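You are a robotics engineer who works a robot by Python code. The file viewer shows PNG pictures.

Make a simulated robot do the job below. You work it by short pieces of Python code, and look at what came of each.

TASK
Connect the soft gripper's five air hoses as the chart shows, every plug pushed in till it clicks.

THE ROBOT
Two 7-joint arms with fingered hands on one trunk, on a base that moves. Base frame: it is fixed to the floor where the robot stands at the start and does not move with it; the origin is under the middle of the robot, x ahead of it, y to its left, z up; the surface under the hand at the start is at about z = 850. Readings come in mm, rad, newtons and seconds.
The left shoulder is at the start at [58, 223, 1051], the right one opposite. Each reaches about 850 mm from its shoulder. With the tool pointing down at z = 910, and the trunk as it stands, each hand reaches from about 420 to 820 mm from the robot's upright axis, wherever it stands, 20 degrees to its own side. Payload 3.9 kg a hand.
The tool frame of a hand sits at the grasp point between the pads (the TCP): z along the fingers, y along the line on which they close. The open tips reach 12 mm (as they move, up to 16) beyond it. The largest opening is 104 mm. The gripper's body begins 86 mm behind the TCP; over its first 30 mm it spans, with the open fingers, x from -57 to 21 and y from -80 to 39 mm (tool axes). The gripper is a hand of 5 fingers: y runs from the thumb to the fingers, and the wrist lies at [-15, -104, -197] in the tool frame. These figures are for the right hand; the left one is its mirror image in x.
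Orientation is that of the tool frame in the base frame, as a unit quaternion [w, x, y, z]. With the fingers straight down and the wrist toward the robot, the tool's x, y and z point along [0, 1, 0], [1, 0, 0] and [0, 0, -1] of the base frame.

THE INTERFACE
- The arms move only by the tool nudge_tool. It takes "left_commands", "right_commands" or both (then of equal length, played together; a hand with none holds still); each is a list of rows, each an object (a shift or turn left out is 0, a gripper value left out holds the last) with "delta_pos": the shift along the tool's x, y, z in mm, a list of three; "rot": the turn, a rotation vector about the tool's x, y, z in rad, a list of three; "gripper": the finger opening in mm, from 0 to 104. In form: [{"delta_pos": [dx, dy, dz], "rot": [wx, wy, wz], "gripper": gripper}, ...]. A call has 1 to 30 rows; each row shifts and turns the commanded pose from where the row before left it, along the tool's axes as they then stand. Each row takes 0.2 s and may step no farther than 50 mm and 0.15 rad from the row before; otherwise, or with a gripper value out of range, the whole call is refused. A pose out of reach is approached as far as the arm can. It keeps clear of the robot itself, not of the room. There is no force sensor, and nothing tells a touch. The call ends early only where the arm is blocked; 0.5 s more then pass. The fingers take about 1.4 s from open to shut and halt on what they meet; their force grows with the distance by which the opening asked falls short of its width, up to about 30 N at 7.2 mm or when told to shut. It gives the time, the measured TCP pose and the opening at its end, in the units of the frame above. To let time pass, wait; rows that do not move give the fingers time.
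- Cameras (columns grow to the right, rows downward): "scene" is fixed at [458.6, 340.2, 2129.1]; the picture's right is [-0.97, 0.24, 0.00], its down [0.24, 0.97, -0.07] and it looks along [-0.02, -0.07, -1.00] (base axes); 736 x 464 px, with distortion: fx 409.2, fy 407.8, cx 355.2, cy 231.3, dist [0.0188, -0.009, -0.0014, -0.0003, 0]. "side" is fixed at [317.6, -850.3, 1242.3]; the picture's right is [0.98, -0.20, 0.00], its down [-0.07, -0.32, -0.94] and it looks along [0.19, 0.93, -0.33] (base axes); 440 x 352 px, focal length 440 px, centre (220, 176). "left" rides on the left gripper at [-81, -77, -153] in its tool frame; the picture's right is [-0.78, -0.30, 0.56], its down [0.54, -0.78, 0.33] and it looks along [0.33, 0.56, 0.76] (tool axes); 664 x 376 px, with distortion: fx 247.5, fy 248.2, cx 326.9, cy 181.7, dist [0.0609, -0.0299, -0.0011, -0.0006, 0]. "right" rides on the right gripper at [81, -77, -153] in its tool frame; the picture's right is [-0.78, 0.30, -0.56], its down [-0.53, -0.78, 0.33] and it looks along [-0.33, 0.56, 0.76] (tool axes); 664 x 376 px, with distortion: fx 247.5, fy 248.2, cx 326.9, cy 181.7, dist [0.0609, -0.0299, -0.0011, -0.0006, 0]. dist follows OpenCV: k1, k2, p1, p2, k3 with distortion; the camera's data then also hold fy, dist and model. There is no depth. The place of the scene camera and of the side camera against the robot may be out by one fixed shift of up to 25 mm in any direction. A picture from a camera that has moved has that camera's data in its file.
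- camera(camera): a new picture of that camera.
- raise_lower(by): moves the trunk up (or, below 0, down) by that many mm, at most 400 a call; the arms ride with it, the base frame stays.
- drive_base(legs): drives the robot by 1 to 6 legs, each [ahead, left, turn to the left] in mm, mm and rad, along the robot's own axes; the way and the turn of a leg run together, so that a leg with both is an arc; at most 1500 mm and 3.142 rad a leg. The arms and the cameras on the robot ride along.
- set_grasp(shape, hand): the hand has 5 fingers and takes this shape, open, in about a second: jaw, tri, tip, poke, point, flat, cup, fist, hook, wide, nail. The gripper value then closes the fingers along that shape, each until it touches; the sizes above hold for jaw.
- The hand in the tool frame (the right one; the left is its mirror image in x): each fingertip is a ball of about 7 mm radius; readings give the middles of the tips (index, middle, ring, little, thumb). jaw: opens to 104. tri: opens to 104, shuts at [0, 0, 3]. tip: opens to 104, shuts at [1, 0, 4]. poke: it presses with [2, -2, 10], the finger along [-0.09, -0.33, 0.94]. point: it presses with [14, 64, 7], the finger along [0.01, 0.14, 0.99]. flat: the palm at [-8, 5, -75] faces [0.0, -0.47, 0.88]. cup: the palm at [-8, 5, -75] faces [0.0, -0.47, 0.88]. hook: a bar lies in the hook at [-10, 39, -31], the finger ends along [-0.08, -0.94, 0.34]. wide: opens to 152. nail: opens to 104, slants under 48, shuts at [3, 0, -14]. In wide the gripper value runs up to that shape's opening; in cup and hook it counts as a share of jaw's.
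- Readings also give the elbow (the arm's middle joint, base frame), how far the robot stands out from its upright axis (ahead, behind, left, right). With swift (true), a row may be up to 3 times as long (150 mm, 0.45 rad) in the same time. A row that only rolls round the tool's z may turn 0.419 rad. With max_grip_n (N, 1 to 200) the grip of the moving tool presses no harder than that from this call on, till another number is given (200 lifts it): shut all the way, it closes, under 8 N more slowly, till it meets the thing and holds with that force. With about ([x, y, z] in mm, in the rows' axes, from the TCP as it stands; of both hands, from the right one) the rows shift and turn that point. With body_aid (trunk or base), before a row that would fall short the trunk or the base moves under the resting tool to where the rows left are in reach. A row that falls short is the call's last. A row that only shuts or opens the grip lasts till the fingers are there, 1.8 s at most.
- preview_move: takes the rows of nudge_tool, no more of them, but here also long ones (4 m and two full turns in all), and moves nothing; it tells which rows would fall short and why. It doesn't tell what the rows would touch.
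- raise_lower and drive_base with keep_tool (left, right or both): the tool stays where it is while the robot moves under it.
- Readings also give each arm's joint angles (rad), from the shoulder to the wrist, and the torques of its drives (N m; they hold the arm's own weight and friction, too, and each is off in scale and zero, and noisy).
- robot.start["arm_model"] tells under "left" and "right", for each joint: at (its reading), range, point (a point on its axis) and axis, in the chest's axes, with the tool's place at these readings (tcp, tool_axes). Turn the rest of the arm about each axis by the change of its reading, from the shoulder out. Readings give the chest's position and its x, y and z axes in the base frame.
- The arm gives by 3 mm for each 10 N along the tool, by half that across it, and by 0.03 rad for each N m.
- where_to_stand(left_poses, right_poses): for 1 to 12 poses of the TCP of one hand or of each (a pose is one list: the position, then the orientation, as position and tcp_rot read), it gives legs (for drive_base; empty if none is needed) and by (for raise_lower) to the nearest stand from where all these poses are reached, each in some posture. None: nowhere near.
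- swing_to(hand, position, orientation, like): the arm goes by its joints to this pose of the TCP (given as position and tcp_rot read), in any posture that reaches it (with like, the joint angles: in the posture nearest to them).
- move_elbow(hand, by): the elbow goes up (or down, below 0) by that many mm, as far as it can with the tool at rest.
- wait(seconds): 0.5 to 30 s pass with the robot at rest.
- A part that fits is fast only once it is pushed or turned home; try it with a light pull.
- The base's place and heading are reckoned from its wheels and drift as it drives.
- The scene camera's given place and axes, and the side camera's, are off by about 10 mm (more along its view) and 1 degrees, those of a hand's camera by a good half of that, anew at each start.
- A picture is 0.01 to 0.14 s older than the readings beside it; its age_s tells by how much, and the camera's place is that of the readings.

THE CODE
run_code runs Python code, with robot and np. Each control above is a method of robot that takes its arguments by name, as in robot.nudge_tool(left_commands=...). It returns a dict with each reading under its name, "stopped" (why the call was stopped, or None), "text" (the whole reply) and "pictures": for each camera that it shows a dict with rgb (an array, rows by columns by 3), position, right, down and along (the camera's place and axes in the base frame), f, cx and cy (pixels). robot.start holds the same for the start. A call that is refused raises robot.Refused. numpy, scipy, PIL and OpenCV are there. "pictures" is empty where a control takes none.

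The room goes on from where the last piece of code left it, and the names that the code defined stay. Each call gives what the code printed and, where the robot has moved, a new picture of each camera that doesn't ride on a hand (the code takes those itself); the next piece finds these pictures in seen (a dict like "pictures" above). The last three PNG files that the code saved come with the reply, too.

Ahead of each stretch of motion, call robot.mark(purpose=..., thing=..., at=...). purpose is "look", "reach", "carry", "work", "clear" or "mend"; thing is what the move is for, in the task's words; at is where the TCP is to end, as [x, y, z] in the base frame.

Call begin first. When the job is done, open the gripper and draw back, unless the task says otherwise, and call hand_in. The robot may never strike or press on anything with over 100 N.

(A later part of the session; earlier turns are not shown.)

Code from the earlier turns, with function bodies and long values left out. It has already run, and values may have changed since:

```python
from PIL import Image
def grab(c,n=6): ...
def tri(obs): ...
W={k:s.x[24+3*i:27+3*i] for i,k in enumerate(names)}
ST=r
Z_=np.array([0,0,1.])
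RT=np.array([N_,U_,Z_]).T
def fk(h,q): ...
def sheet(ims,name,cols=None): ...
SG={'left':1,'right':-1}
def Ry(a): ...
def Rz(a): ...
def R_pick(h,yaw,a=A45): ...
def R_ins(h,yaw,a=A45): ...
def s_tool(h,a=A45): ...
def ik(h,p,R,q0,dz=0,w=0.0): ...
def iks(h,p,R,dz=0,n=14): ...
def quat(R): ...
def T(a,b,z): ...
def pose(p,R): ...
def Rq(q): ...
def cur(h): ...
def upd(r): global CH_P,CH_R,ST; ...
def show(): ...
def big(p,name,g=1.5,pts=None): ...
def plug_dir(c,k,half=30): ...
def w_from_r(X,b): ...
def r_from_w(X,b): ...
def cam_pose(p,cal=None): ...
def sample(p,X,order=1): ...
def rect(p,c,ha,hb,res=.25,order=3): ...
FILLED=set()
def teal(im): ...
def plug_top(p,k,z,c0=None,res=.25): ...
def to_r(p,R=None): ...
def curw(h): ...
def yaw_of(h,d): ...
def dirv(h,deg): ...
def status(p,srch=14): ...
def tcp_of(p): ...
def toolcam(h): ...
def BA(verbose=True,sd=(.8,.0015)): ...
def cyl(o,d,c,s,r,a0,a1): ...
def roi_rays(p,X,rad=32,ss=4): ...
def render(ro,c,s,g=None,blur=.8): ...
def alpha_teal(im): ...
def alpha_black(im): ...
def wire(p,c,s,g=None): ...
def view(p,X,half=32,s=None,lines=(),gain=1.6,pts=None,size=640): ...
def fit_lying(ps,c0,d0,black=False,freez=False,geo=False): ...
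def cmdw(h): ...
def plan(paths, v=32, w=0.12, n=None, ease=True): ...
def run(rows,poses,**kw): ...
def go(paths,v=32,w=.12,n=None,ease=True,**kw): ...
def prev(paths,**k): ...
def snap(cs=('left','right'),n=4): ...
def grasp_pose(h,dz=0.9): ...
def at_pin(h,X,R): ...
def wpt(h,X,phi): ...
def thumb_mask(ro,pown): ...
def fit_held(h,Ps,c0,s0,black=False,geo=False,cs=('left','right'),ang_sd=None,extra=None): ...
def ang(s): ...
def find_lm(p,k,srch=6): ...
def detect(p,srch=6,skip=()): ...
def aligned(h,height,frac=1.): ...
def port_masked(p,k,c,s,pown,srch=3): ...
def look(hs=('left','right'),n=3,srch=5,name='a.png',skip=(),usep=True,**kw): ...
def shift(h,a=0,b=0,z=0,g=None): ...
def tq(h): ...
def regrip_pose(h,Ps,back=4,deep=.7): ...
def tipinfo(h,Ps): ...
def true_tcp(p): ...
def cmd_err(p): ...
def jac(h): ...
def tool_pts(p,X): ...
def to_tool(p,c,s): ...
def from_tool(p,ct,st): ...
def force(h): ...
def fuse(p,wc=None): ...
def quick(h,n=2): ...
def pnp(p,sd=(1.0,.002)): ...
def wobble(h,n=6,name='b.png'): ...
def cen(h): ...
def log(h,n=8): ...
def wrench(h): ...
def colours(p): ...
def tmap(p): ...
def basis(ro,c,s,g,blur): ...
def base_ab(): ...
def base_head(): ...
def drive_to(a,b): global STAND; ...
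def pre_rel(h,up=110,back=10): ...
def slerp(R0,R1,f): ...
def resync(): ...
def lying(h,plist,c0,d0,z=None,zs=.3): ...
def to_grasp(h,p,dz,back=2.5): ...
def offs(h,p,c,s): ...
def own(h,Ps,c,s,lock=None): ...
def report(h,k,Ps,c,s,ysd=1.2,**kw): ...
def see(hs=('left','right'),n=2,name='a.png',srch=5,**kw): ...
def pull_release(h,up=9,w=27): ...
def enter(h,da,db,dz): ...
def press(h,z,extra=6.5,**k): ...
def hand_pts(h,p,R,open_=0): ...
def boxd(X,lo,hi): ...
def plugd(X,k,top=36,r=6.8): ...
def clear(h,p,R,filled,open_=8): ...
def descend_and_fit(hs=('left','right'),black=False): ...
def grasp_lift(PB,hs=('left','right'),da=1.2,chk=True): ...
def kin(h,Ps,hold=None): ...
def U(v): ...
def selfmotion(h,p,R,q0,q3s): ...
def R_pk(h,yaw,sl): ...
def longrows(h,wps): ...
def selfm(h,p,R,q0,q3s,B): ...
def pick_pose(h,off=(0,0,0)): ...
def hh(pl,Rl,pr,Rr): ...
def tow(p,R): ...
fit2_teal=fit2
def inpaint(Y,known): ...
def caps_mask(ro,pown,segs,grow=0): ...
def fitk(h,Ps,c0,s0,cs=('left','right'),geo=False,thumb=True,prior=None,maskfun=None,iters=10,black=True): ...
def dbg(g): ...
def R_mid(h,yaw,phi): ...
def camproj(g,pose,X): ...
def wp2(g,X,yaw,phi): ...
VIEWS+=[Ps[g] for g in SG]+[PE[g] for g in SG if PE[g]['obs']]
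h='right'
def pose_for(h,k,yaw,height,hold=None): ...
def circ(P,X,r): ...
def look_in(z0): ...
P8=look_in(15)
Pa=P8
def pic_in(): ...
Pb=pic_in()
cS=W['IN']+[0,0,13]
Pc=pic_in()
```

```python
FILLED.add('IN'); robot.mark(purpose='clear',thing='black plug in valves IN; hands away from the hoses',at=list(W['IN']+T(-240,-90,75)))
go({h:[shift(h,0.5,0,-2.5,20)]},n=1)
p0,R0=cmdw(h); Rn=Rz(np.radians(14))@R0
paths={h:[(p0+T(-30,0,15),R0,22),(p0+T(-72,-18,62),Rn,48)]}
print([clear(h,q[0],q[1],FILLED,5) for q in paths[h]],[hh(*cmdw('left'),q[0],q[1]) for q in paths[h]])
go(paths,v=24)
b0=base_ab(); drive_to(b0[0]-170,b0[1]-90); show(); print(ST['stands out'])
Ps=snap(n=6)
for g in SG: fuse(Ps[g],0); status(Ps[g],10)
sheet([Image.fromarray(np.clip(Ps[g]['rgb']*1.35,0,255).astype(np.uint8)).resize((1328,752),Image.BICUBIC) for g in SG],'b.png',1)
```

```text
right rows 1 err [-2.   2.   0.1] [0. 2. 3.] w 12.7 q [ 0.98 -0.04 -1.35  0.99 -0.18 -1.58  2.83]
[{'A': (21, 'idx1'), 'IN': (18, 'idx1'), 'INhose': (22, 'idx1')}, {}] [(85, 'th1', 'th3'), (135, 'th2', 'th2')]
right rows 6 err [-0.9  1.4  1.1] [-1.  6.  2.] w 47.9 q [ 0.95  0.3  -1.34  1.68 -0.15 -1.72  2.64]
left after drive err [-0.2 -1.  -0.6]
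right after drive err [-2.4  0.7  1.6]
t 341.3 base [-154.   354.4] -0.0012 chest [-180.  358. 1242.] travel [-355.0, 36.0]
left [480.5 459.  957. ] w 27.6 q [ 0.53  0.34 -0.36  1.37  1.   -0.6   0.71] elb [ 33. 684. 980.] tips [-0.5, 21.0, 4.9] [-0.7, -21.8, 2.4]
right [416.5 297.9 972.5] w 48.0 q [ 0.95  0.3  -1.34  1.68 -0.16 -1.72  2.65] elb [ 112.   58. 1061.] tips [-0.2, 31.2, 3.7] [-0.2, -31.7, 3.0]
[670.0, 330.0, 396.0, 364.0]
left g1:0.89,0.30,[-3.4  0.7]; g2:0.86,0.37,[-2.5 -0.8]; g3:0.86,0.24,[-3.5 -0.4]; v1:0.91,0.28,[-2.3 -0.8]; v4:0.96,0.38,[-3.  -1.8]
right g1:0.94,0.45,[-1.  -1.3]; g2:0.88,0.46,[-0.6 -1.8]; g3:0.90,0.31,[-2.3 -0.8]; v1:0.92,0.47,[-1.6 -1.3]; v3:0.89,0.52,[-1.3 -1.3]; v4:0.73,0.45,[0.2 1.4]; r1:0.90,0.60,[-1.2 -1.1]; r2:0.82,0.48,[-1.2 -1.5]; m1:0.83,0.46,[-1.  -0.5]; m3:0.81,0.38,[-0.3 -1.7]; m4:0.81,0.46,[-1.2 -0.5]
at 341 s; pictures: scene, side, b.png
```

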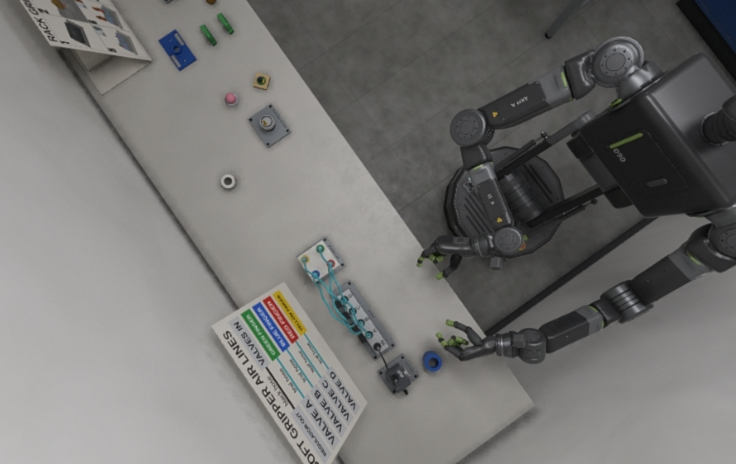

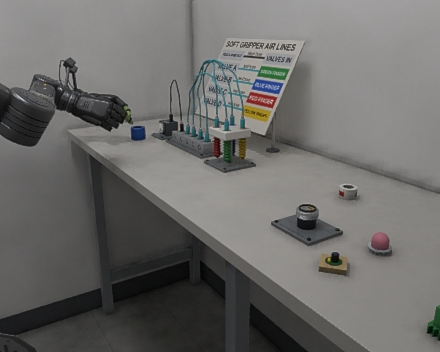

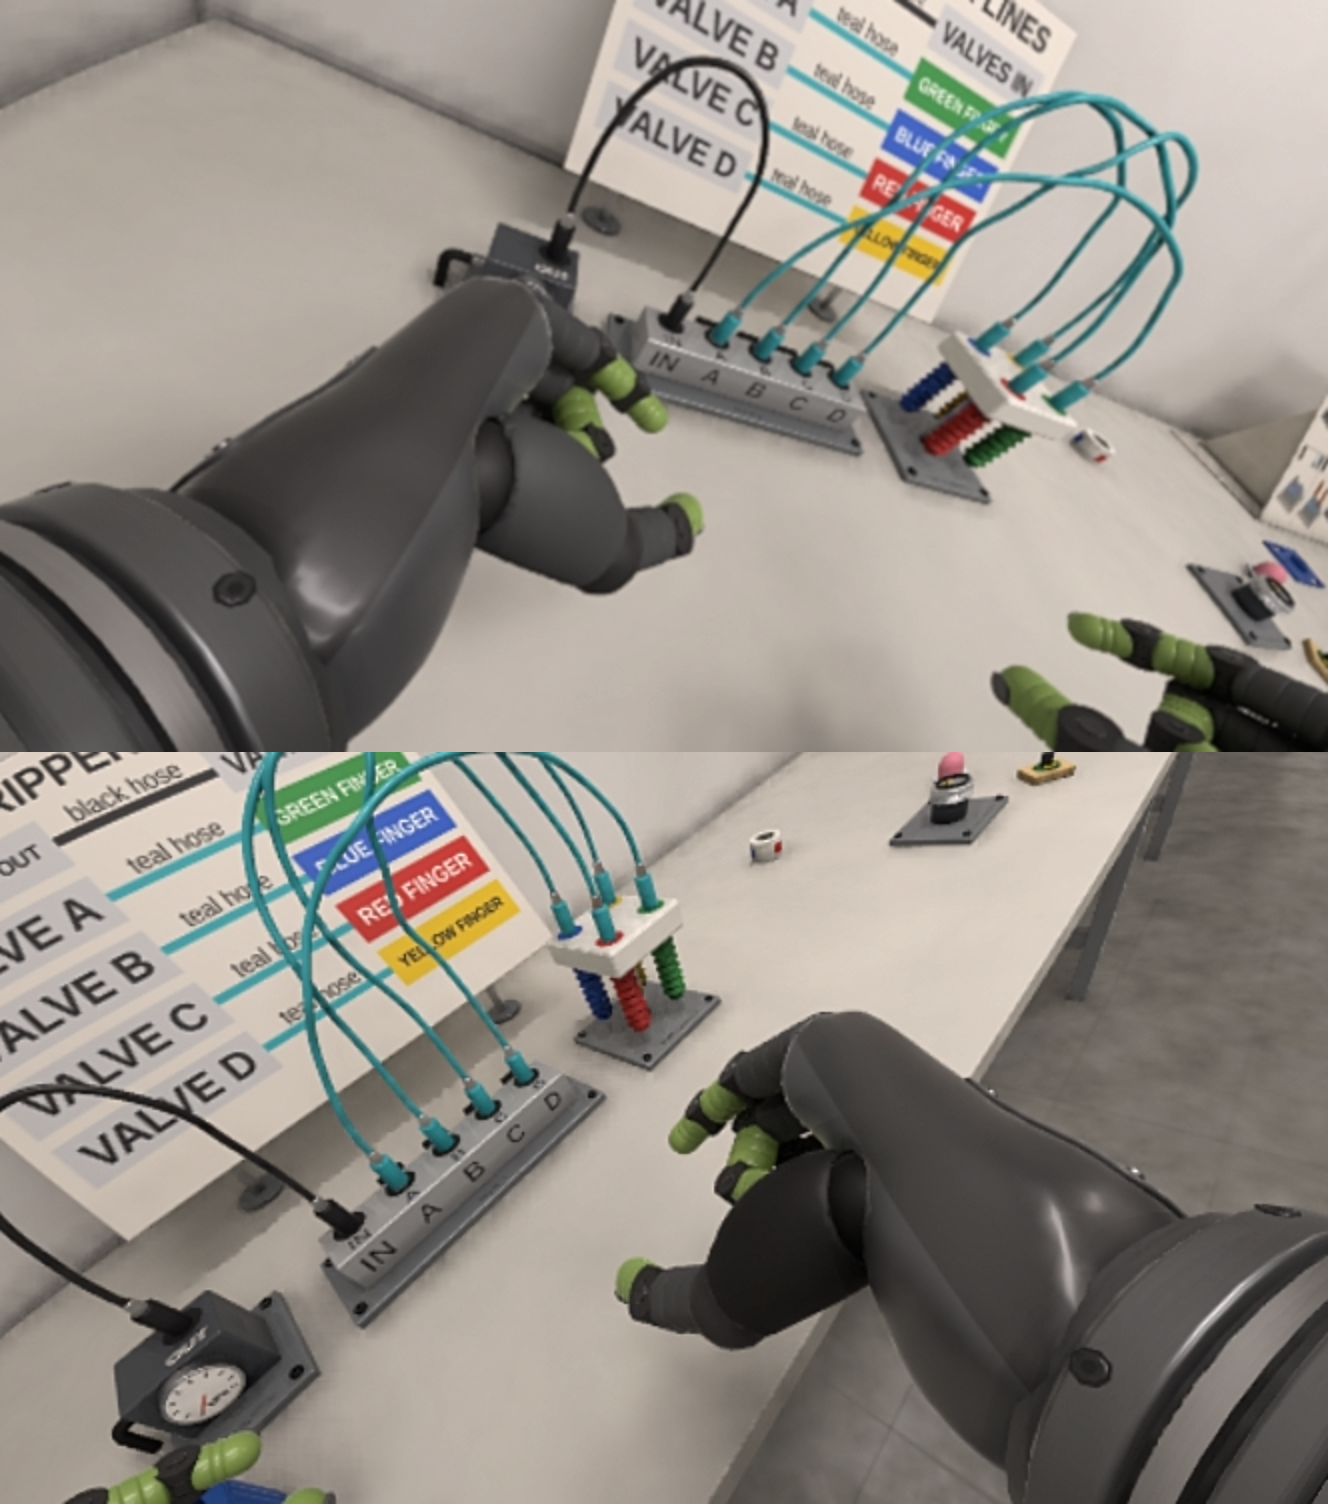

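```python
for g in SG: detect(Ps[g],6); print(g,list(Ps[g]['obs']))
VIEWS+=[Ps[g] for g in SG]; BA(False)
ims=[]
for k in ['OUT','IN','A','B','C','D','G','R','Y','Bl']:
    c0=W[k]+[0,0,13]; f=fitk if k in('OUT','IN') else fit2_teal
    cs=('left','right') if k not in('Y','R') else ('left','right')
    c,s,_,_,rms=f('left',Ps,c0,-Z_,cs=cs,thumb=False,prior=lambda c,s:np.r_[(c-c0)[:2]*.5,s[:2]*6])
    print(k,'centre over port',((c-W[k])@RT).round(1),'rms',round(rms,3))
    for g in SG: ims.append(view(Ps[g],c0+[0,0,2],17,size=256,gain=1.9,lines=wire(Ps[g],c0,-Z_)[:6]))
sheet(ims[0::2][:5]+ims[1::2][:5]+ims[0::2][5:]+ims[1::2][5:],'a.png',5)
S0=robot.start['pictures']['scene']['rgb']; S1=grab('scene',4)['rgb']; D0=robot.start['pictures']['side']['rgb']; D1=grab('side',4)['rgb']
f=lambda a,b,s:Image.fromarray(np.clip(a*1.25,0,255).astype(np.uint8)).crop(b).resize(((b[2]-b[0])*s,(b[3]-b[1])*s),Image.BICUBIC)
sheet([f(S0,(330,310,490,430),4),f(S1,(330,310,490,430),4),f(S0,(40,0,360,240),2),f(S1,(40,0,360,240),2)],'b.png',2)
```

```text
left ['g1', 'v1', 'v4']
right ['g1', 'g2', 'g3', 'v1', 'v3', 'r1']
OUT centre over port [-0.6 -0.  13.5] rms 0.061
IN centre over port [-1.  -0.2 12.2] rms 0.085
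A centre over port [-0.2 -1.  14. ] rms 0.044
B centre over port [-0.6 -0.3 13.5] rms 0.043
C centre over port [-0.3 -0.6 13.6] rms 0.042
D centre over port [ 0.  -0.2 13.3] rms 0.047
G centre over port [-0.5  0.  13.5] rms 0.055
R centre over port [-0.1 -0.1 14.2] rms 0.08
Y centre over port [-0.7  0.  14.7] rms 0.087
Bl centre over port [-0.3 -0.2 13.7] rms 0.048
at 341 s; pictures: a.png, b.png
```

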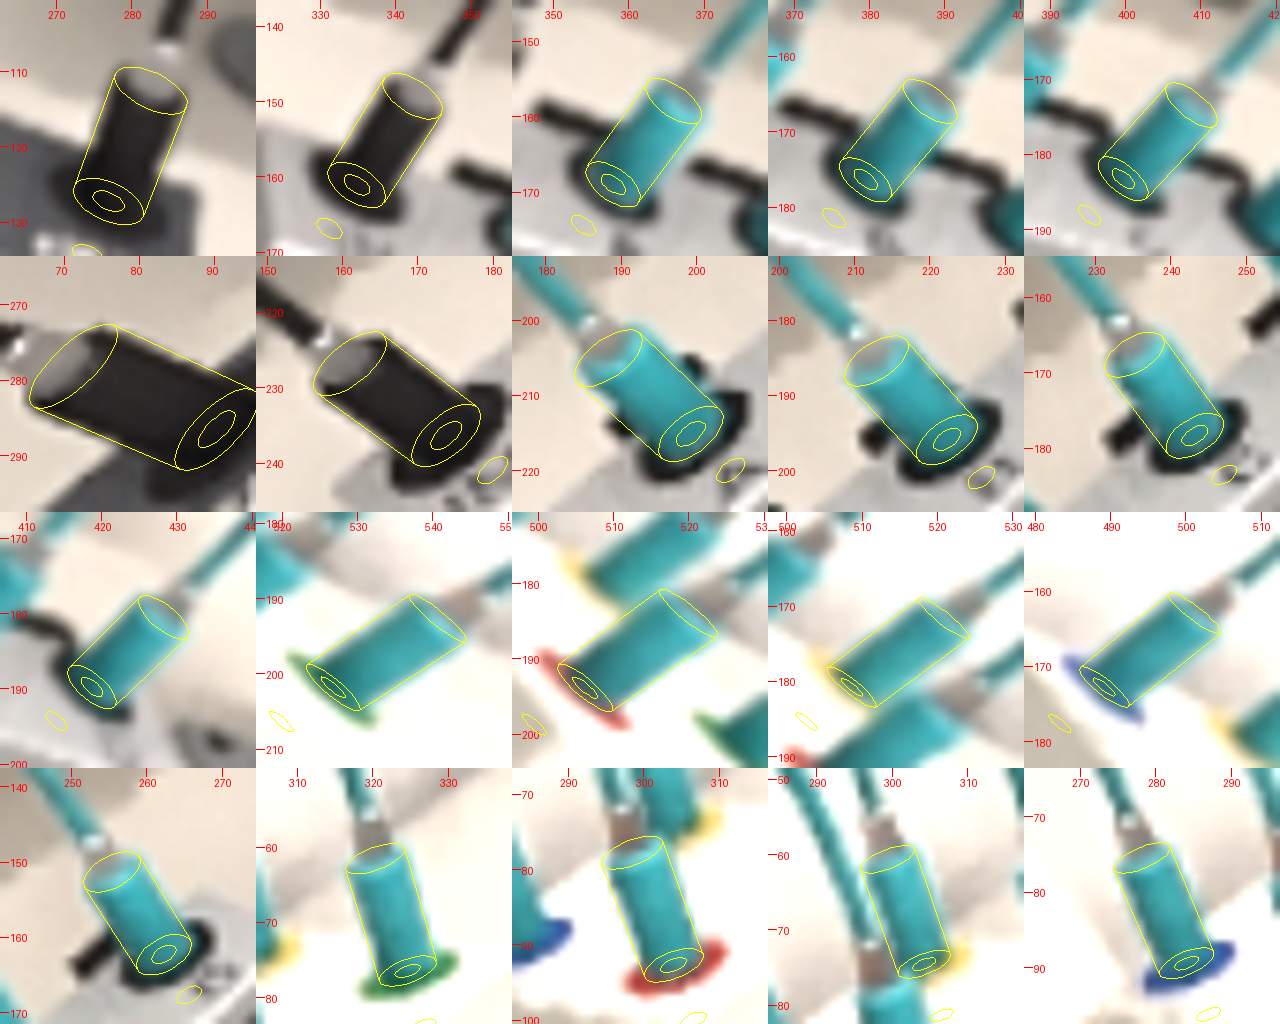

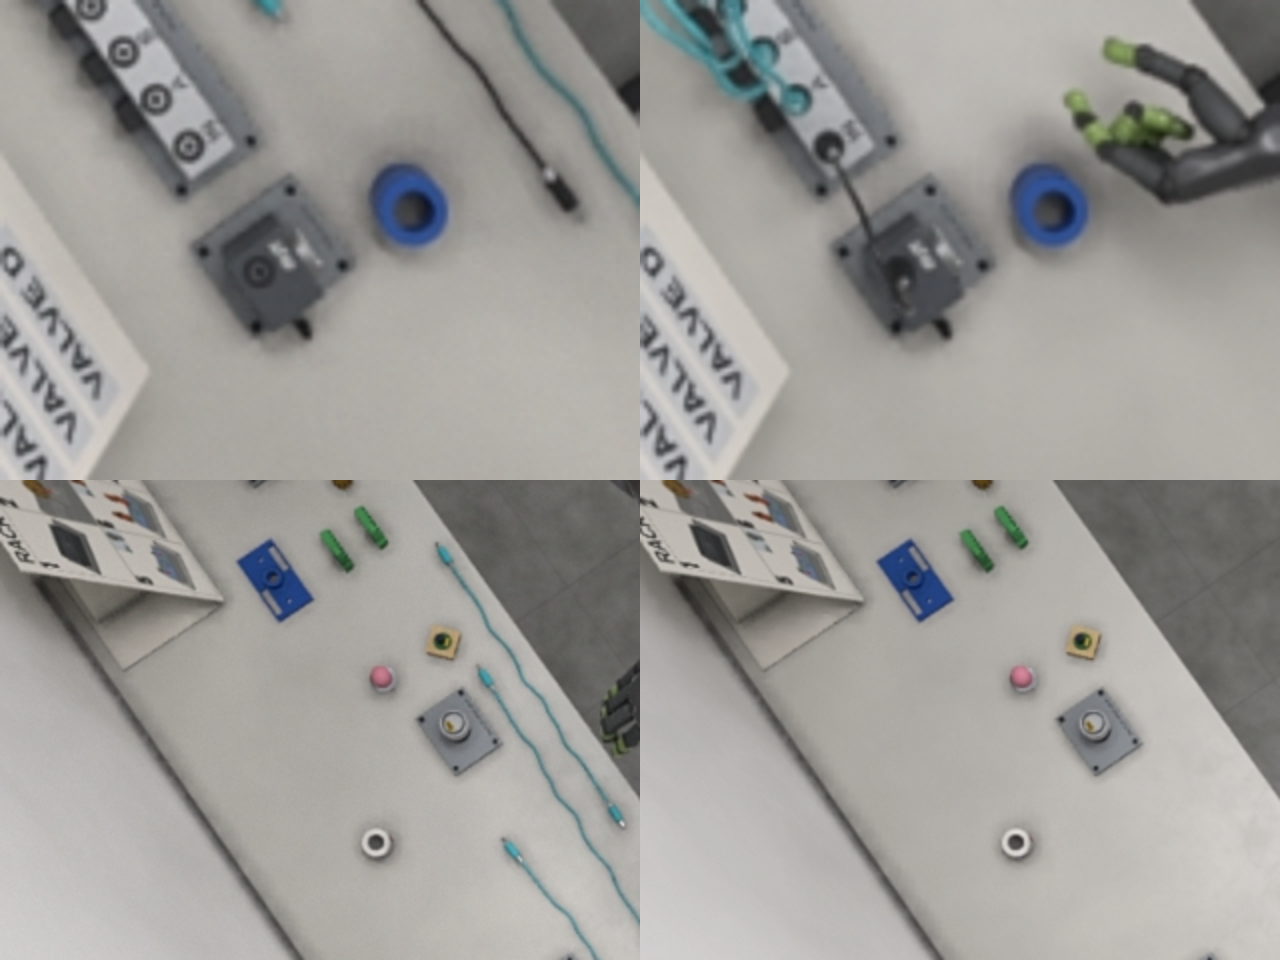

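Request:
hand_in()

```text
Handed in.
```

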